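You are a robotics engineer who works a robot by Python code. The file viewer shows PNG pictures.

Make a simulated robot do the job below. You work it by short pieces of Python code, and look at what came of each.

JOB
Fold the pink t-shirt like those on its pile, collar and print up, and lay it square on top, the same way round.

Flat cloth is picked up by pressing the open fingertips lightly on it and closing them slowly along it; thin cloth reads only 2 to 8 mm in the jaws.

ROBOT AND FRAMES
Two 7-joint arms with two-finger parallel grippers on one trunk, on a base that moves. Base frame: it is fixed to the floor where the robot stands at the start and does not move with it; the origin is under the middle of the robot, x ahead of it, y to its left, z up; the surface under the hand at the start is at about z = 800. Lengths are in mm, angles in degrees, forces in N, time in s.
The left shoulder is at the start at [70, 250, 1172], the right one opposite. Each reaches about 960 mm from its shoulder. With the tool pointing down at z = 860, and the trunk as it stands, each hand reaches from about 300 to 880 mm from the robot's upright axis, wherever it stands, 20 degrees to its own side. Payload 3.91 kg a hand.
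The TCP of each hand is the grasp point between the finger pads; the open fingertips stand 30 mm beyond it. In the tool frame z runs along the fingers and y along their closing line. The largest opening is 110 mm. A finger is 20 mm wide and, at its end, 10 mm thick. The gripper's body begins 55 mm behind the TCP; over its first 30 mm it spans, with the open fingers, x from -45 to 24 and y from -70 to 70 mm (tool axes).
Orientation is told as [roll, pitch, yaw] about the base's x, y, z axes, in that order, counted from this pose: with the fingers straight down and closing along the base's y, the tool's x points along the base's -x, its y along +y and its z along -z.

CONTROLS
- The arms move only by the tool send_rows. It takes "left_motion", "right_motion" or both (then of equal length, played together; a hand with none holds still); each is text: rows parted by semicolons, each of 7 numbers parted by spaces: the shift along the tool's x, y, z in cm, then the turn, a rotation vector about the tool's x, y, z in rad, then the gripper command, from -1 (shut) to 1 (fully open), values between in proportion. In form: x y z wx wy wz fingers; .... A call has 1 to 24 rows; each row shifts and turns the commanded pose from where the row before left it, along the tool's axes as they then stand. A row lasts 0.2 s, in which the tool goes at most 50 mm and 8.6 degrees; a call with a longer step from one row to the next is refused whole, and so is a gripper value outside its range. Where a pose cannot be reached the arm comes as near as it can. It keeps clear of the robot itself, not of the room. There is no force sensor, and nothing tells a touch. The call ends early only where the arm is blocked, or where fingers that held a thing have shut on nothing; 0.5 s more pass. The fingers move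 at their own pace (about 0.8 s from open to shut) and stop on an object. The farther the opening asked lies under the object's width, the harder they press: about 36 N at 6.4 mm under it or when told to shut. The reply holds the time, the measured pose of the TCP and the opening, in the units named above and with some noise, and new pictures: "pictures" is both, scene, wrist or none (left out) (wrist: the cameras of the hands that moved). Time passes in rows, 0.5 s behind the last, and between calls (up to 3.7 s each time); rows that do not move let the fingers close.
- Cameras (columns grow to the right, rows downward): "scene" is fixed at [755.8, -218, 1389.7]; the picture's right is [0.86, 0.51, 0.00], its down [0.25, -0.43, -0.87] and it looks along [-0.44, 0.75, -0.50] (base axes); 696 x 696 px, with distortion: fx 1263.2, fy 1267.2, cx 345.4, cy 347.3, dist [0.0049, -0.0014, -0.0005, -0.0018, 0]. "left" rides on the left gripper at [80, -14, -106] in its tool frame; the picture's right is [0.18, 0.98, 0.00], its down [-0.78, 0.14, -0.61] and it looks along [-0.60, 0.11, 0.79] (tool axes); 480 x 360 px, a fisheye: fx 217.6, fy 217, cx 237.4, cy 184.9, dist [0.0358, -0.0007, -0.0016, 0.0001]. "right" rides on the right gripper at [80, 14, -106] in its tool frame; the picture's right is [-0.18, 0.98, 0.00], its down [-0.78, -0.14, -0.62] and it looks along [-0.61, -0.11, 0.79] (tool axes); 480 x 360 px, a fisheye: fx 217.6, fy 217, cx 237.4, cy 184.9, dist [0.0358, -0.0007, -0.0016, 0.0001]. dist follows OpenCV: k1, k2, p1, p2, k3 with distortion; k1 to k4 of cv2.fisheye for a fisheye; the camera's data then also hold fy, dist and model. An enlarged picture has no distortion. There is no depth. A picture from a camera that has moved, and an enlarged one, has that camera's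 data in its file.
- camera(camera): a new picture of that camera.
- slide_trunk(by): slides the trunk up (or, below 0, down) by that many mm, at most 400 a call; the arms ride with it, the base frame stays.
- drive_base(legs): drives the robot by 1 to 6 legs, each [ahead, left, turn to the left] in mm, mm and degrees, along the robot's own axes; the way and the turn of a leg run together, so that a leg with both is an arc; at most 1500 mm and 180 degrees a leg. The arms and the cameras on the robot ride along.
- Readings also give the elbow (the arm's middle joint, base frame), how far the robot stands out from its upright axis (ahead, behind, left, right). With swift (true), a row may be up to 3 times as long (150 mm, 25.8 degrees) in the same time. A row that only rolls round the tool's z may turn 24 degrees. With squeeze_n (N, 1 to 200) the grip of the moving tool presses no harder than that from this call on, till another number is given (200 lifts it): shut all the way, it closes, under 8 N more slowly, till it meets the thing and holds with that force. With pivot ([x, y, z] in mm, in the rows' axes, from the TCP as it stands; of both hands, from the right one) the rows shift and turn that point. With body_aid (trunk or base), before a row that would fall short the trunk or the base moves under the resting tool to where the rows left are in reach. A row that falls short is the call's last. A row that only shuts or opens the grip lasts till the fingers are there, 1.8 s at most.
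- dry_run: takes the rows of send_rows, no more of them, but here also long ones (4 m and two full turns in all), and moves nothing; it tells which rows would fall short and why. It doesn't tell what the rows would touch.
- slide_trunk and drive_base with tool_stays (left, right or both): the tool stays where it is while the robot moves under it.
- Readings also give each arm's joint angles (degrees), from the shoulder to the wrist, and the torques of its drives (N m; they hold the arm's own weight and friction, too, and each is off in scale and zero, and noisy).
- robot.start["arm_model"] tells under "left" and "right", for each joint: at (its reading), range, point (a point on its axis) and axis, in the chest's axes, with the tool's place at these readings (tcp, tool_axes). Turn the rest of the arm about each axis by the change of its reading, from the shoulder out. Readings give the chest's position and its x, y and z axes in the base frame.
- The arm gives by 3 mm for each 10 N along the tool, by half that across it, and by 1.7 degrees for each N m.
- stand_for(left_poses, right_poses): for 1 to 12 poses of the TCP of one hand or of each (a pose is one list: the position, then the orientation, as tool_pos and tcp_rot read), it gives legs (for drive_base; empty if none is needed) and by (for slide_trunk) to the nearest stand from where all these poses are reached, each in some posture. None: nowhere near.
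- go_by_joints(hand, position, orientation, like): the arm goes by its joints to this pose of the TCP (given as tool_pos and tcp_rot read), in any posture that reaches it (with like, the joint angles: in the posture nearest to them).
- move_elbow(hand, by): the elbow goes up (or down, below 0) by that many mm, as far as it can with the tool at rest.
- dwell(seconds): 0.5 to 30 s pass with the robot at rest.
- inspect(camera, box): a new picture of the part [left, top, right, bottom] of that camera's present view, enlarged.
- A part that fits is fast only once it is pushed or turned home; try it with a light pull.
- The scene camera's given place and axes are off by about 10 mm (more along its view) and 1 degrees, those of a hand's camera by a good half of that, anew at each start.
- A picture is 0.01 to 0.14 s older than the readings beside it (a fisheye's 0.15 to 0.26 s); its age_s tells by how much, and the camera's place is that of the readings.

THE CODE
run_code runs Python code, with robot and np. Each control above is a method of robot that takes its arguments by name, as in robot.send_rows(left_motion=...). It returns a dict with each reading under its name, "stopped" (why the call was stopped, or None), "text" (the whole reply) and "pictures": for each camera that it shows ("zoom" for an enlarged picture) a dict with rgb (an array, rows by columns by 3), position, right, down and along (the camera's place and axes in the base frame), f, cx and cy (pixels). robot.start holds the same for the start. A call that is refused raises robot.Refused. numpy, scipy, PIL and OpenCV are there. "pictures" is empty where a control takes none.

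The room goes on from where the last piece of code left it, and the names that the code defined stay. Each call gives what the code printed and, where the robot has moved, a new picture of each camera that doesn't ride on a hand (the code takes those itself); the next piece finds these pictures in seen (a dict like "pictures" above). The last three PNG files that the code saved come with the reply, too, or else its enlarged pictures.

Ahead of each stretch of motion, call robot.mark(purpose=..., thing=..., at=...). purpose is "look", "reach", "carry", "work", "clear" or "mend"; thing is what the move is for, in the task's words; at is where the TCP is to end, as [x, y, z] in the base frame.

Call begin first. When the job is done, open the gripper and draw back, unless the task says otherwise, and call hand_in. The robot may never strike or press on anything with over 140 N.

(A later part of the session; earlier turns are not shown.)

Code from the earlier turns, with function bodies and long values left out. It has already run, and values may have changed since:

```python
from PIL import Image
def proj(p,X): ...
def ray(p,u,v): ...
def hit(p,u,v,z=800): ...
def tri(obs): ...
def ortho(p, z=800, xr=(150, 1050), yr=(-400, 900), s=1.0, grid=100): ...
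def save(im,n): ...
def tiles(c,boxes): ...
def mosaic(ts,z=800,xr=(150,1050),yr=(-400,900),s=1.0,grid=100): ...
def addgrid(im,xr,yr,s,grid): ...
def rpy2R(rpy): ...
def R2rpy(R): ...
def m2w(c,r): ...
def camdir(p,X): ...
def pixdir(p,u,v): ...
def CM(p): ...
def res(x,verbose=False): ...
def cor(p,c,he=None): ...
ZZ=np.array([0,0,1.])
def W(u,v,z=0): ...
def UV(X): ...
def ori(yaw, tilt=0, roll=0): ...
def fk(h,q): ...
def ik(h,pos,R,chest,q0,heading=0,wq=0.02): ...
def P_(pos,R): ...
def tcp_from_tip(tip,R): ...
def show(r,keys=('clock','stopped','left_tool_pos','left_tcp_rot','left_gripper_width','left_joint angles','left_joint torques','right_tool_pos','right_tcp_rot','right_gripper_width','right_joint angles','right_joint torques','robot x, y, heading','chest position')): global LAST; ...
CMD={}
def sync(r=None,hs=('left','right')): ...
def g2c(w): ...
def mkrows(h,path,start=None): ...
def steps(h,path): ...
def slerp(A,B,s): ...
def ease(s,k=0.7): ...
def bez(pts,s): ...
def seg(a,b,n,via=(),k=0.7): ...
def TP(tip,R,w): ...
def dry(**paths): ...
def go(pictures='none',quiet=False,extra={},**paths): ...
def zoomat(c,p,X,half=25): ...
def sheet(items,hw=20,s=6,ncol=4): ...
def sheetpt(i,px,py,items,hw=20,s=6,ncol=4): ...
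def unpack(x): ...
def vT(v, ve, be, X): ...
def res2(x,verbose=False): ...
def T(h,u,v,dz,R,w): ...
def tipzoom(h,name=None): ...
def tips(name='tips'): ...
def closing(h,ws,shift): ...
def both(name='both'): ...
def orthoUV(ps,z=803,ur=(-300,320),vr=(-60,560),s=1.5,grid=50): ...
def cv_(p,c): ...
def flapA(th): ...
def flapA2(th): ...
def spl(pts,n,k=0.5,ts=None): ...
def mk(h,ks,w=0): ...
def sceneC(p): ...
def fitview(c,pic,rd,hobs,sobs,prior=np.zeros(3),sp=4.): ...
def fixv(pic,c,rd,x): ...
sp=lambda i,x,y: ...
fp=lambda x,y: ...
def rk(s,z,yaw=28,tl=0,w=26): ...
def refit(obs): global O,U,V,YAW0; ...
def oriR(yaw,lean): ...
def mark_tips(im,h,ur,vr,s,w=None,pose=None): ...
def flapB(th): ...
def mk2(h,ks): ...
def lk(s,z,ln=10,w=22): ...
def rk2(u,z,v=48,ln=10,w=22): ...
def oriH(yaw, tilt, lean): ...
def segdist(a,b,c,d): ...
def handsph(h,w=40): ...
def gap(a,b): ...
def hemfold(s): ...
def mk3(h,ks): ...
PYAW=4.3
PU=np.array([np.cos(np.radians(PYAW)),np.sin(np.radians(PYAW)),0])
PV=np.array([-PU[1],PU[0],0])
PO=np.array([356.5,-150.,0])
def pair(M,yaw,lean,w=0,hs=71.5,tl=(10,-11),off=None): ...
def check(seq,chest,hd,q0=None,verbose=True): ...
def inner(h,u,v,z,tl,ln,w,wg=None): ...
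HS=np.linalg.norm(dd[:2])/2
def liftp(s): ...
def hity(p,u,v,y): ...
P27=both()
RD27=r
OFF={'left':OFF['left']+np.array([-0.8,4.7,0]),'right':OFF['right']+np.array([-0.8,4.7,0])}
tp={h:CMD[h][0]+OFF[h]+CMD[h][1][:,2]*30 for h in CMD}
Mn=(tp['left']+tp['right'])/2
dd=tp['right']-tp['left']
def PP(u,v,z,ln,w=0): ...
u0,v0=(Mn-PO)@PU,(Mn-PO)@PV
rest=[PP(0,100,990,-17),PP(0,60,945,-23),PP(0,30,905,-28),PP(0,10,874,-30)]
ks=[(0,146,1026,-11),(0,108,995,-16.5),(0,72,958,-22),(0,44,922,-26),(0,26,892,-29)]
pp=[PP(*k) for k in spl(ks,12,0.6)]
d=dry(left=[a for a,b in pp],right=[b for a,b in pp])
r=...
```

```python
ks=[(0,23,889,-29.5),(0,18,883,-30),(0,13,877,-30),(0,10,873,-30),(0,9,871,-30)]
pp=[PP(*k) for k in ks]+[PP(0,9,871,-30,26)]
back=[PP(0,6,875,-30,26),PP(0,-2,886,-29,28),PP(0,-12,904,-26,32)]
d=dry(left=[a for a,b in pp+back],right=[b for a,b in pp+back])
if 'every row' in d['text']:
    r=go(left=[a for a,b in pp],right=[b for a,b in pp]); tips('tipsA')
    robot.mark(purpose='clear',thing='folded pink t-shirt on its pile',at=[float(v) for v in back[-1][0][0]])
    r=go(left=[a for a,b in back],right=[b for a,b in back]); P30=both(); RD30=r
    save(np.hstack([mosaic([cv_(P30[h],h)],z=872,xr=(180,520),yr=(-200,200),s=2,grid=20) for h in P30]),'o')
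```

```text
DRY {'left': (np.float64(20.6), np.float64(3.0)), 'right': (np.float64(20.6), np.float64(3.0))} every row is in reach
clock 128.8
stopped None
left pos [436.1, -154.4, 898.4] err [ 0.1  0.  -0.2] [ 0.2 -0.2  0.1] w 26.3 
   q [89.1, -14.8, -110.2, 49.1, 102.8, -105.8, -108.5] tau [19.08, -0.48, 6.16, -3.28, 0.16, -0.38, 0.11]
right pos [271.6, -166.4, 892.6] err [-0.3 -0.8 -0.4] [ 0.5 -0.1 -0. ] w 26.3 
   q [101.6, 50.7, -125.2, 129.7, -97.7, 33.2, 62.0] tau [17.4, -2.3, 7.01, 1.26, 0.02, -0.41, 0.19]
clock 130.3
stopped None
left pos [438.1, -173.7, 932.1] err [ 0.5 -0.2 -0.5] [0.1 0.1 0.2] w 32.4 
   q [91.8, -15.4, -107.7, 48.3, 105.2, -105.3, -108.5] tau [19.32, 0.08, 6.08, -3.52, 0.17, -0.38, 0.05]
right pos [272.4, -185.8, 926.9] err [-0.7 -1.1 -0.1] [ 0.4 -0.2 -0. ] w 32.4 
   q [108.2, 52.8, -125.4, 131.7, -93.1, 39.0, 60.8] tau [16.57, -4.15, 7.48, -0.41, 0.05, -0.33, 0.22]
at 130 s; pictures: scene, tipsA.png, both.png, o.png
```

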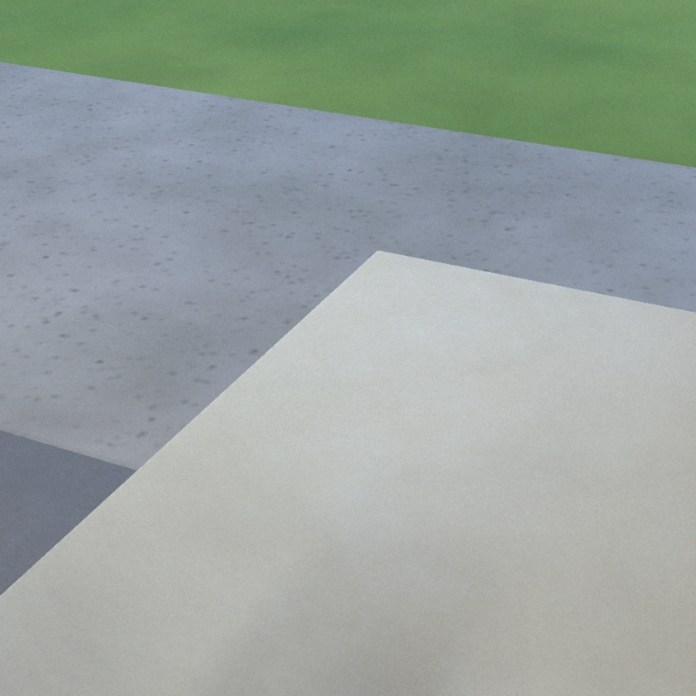

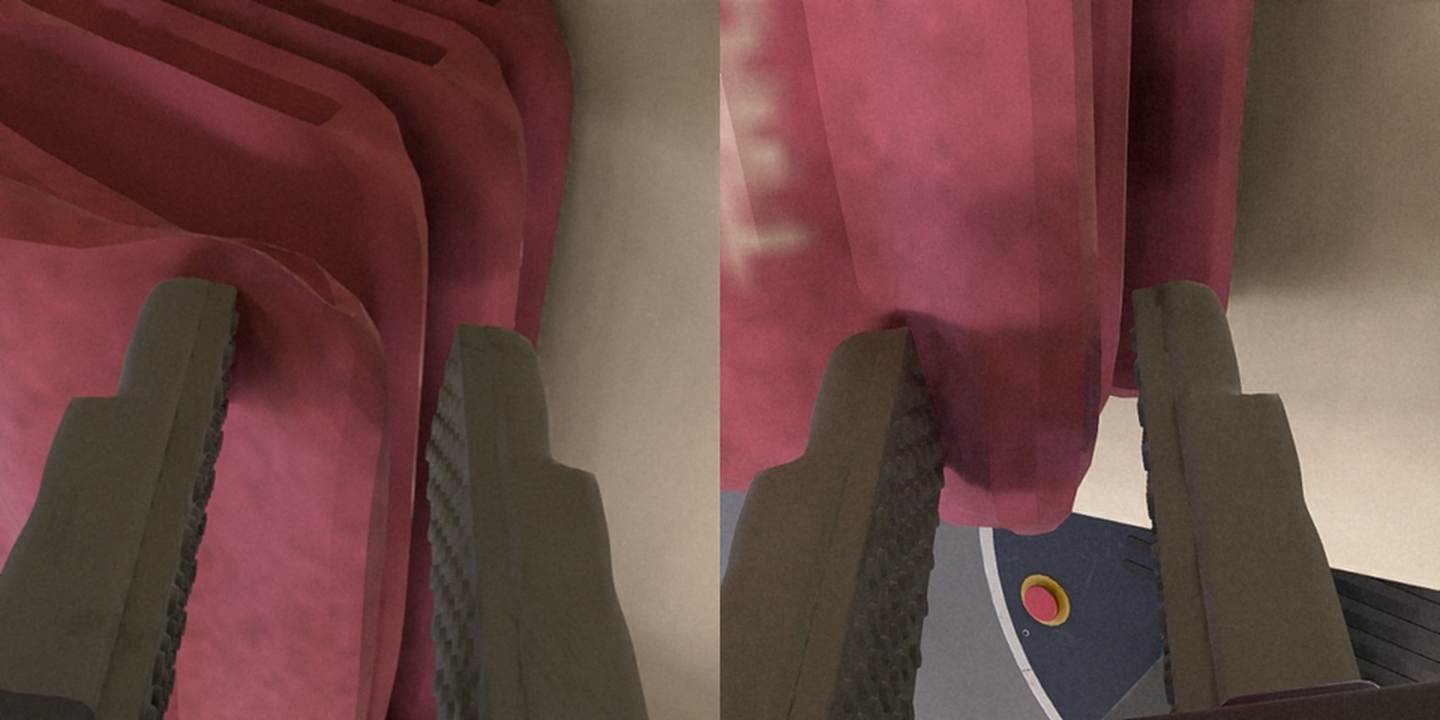

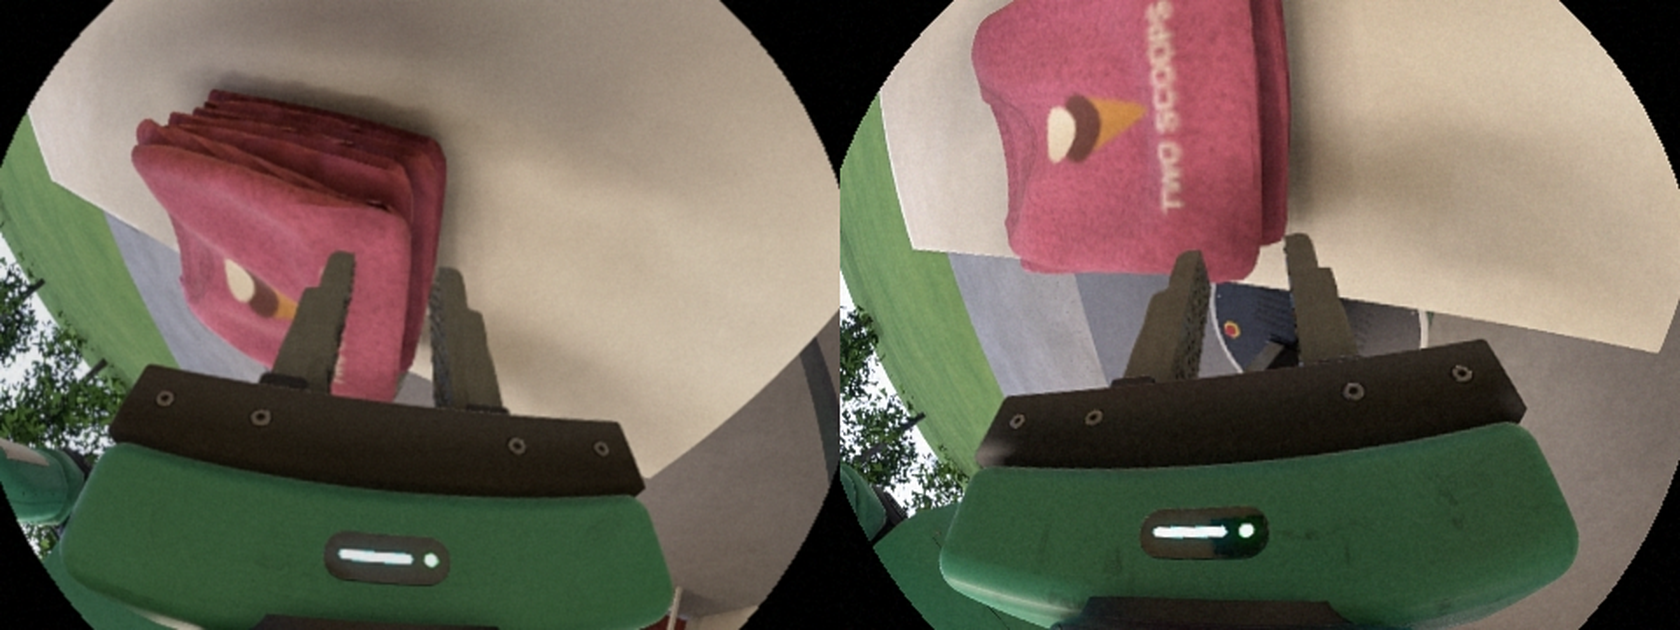

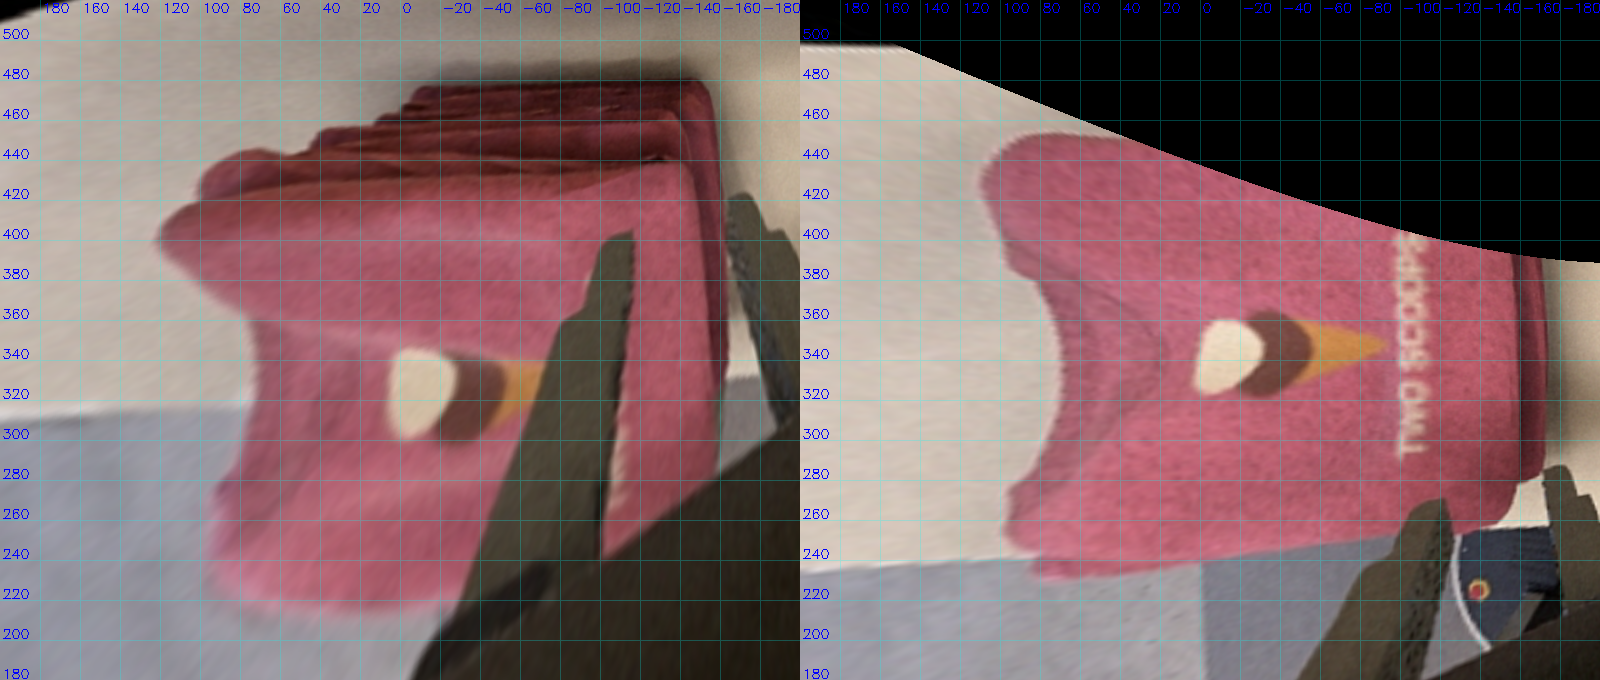

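```python
eL=TP(PO+PU*105+PV*120+ZZ*1065-OFF['left'],oriH(PYAW-180,6,0),110); eR=TP(PO-PU*70+PV*110+ZZ*1075-OFF['right'],oriH(PYAW-180,-8,0),110)
pl=seg(CMD['left'],eL,11,via=[CMD['left'][0]+ZZ*110]); pr=seg(CMD['right'],eR,11,via=[CMD['right'][0]+ZZ*110]); print([round(gap(a,b)) for a,b in zip(pl,pr)])
d=dry(left=pl,right=pr)
if 'every row' in d['text']:
    robot.mark(purpose='clear',thing='folded pink t-shirt on its pile',at=[float(v) for v in eL[0]])
    r=go(left=pl,right=pr); P31=both(); RD31=r
    TLf=tiles('left',[[130,30,350,200]]); TRf=tiles('right',[[130,0,350,170],[130,0,240,80],[240,0,350,80]])
    save(np.hstack([mosaic([cv_(z,h) for z in ts+[P31[h]]],z=878,xr=(180,520),yr=(-200,160),s=2.2,grid=20) for h,ts in (('left',TLf),('right',TRf))]),'o')
    Image.fromarray(np.hstack([TLf[0]['rgb'],TRf[0]['rgb']])).resize((1600,800),Image.LANCZOS).save('z1.png')
```

```text
[46, 46, 46, 47, 49, 52, 56, 60, 64, 67, 69]
DRY {'left': (np.float64(29.3), np.float64(3.3)), 'right': (np.float64(28.8), np.float64(3.3))} every row is in reach
clock 133.6
stopped None
left pos [457.4, -27.3, 1097.0] err [-0.3 -0.9  0.2] [-0.  0.  0.] w 110.2 
   q [104.4, 20.1, -93.1, 85.7, 109.0, -94.1, -102.4] tau [18.08, 0.07, 9.35, -3.3, 0.21, 0.02, 0.08]
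right pos [265.3, -50.2, 1101.1] err [-1.  -0.5 -0.1] [ 0.4 -0.2  0.3] w 110.2 
   q [130.4, 19.7, -108.5, 122.9, -67.0, 67.2, 82.3] tau [18.82, 0.1, 6.98, -5.27, -0.02, 0.18, 0.15]
at 134 s; pictures: scene, both.png, o.png, z1.png
```

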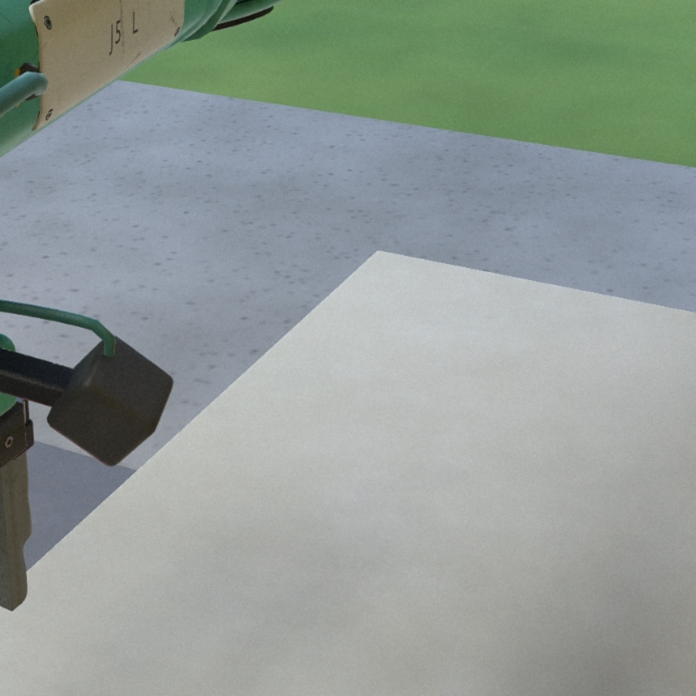

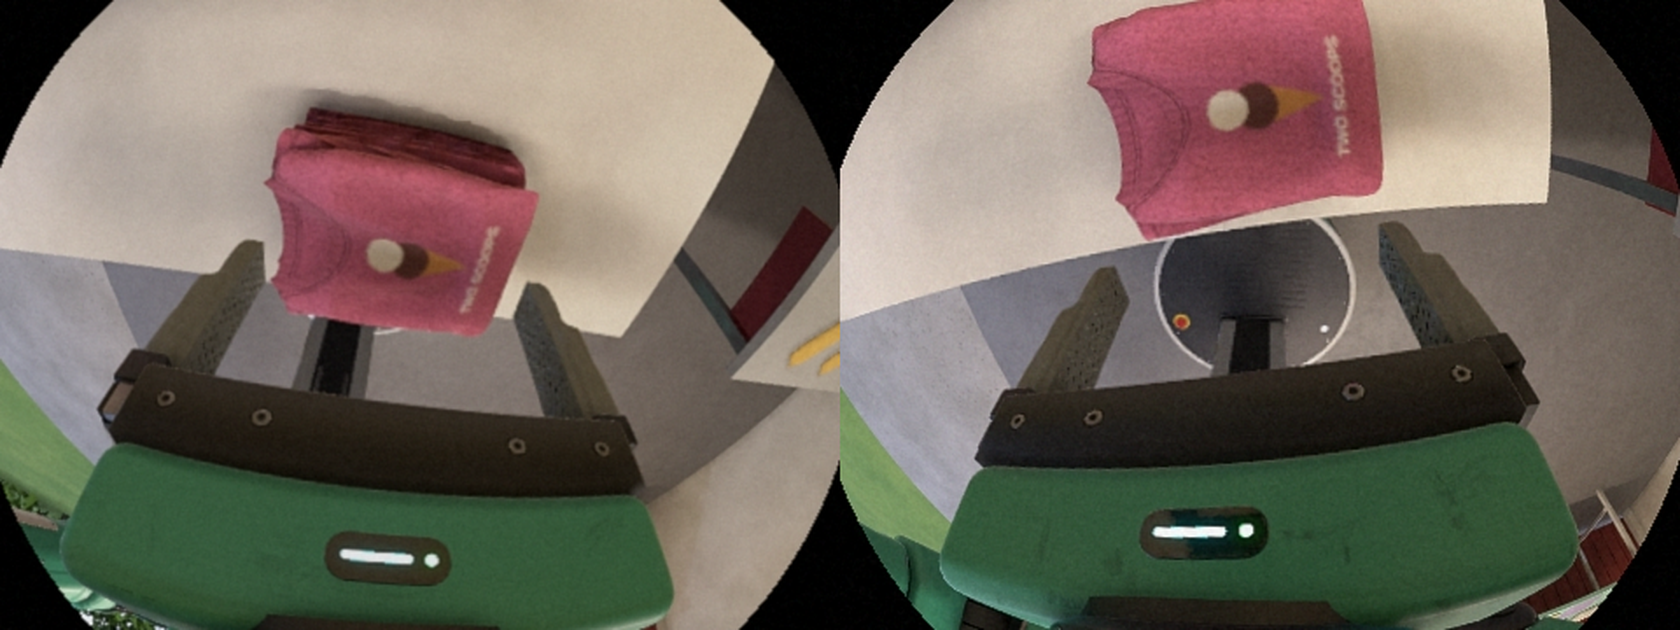

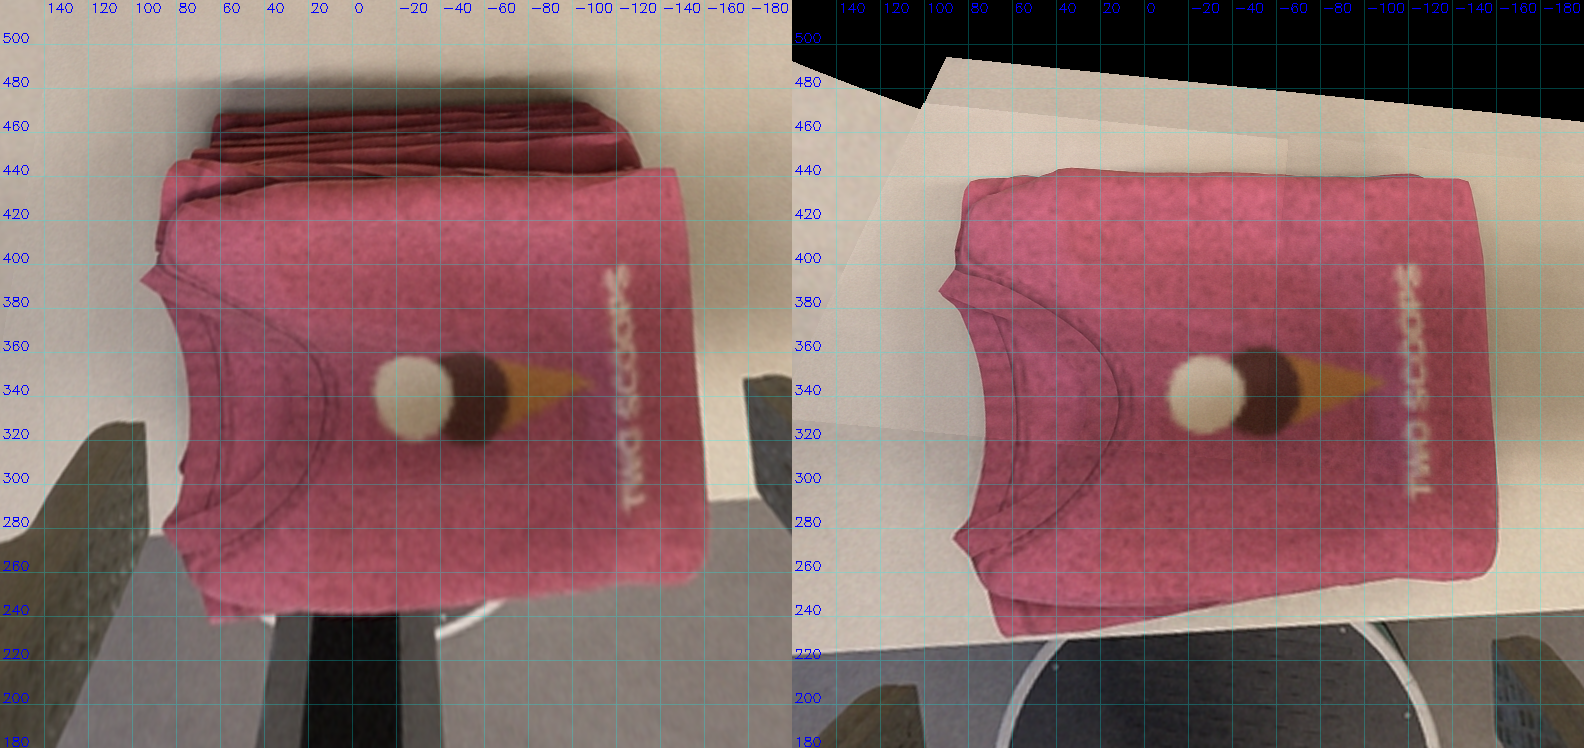

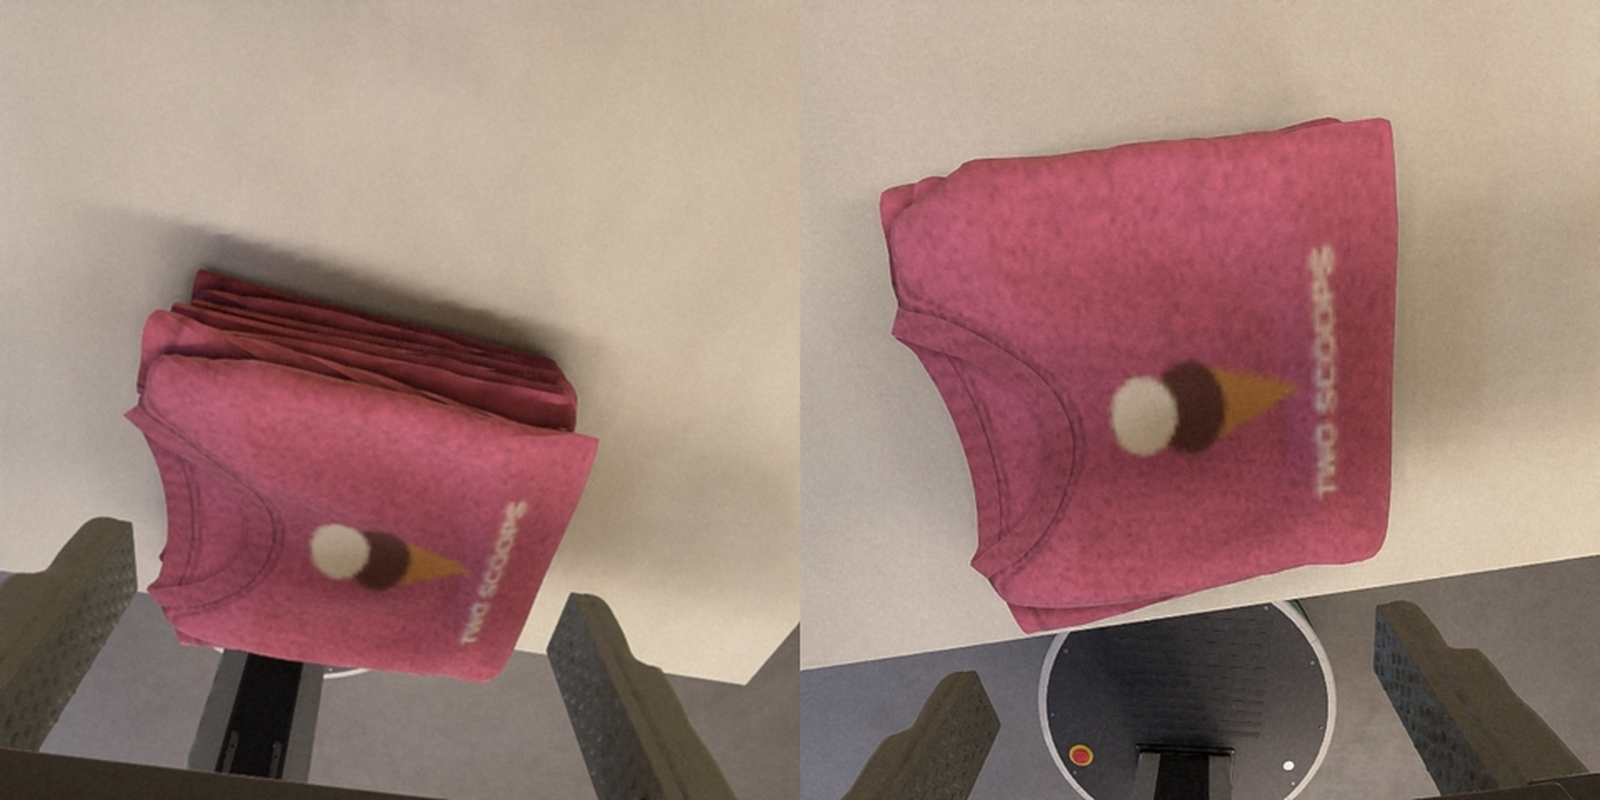

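```python
from scipy.ndimage import uniform_filter, gaussian_filter
A=[cv_(z,'left') for z in tiles('left',[[x,y,x+70,y+70] for x in (145,200,250) for y in (65,125)])]
B=[cv_(z,'right') for z in tiles('right',[[x,y,x+80,y+80] for x in (135,195,245) for y in (0,65)])]
# take out the small sideways offset between the two views, using the print
xr_,yr_=(230,450),(-165,100)
def g(ts,z,dy=0):
    im=mosaic(ts,z=z,xr=xr_,yr=(yr_[0]+dy,yr_[1]+dy),s=1.5,grid=0).astype(float).sum(-1)[:329,:396]; return gaussian_filter(im,1.2)-gaussian_filter(im,5)
zs_=np.arange(850,912,2.); best=None
for dy in (2,3.5,5):
    S=[]
    for z in zs_:
        a,b=g(A,z,dy),g(B,z); n=27
        S.append(uniform_filter(a*b,n)/np.sqrt(uniform_filter(a*a,n)*uniform_filter(b*b,n)+1e-6))
    S=np.array(S); sc_=S.max(0)[40:-40,40:-40].mean(); print(dy,sc_)
    if best is None or sc_>best[0]: best=(sc_,S)
S=best[1]; Hh=zs_[S.argmax(0)]; Q=S.max(0)
print('    y:',list(range(70,-150,-30)))
for x_ in range(425,250,-25):
    print(x_,[int(Hh[int((450-x_)*1.5),int((100-y_)*1.5)]) if Q[int((450-x_)*1.5),int((100-y_)*1.5)]>0.4 else None for y_ in range(70,-150,-30)])
save(tiles('left',[[140,50,230,140]])[0]['rgb'][::-1,::-1],'z1')
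```

```text
2 0.5399491796797815
3.5 0.4301458343968647
5 0.3630527315365482
    y: [70, 40, 10, -20, -50, -80, -110, -140]
425 [880, None, 894, 890, 886, 886, 884, None]
400 [882, 890, 888, 884, 880, 880, 882, 892]
375 [None, 882, None, 886, 884, 882, 900, 896]
350 [892, 868, 864, 878, 878, 898, 898, 900]
325 [878, 868, 884, 880, 884, 884, 906, 906]
300 [880, None, None, None, None, None, None, 904]
275 [None, 884, None, 908, None, None, 910, None]
at 134 s; pictures: z1.png
```

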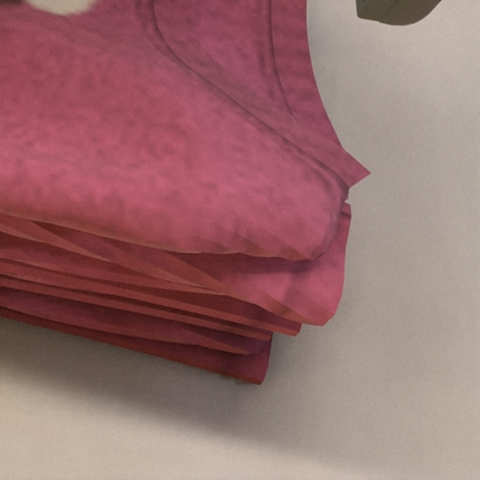

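Request:
hand_in()

```text
Handed in.
```

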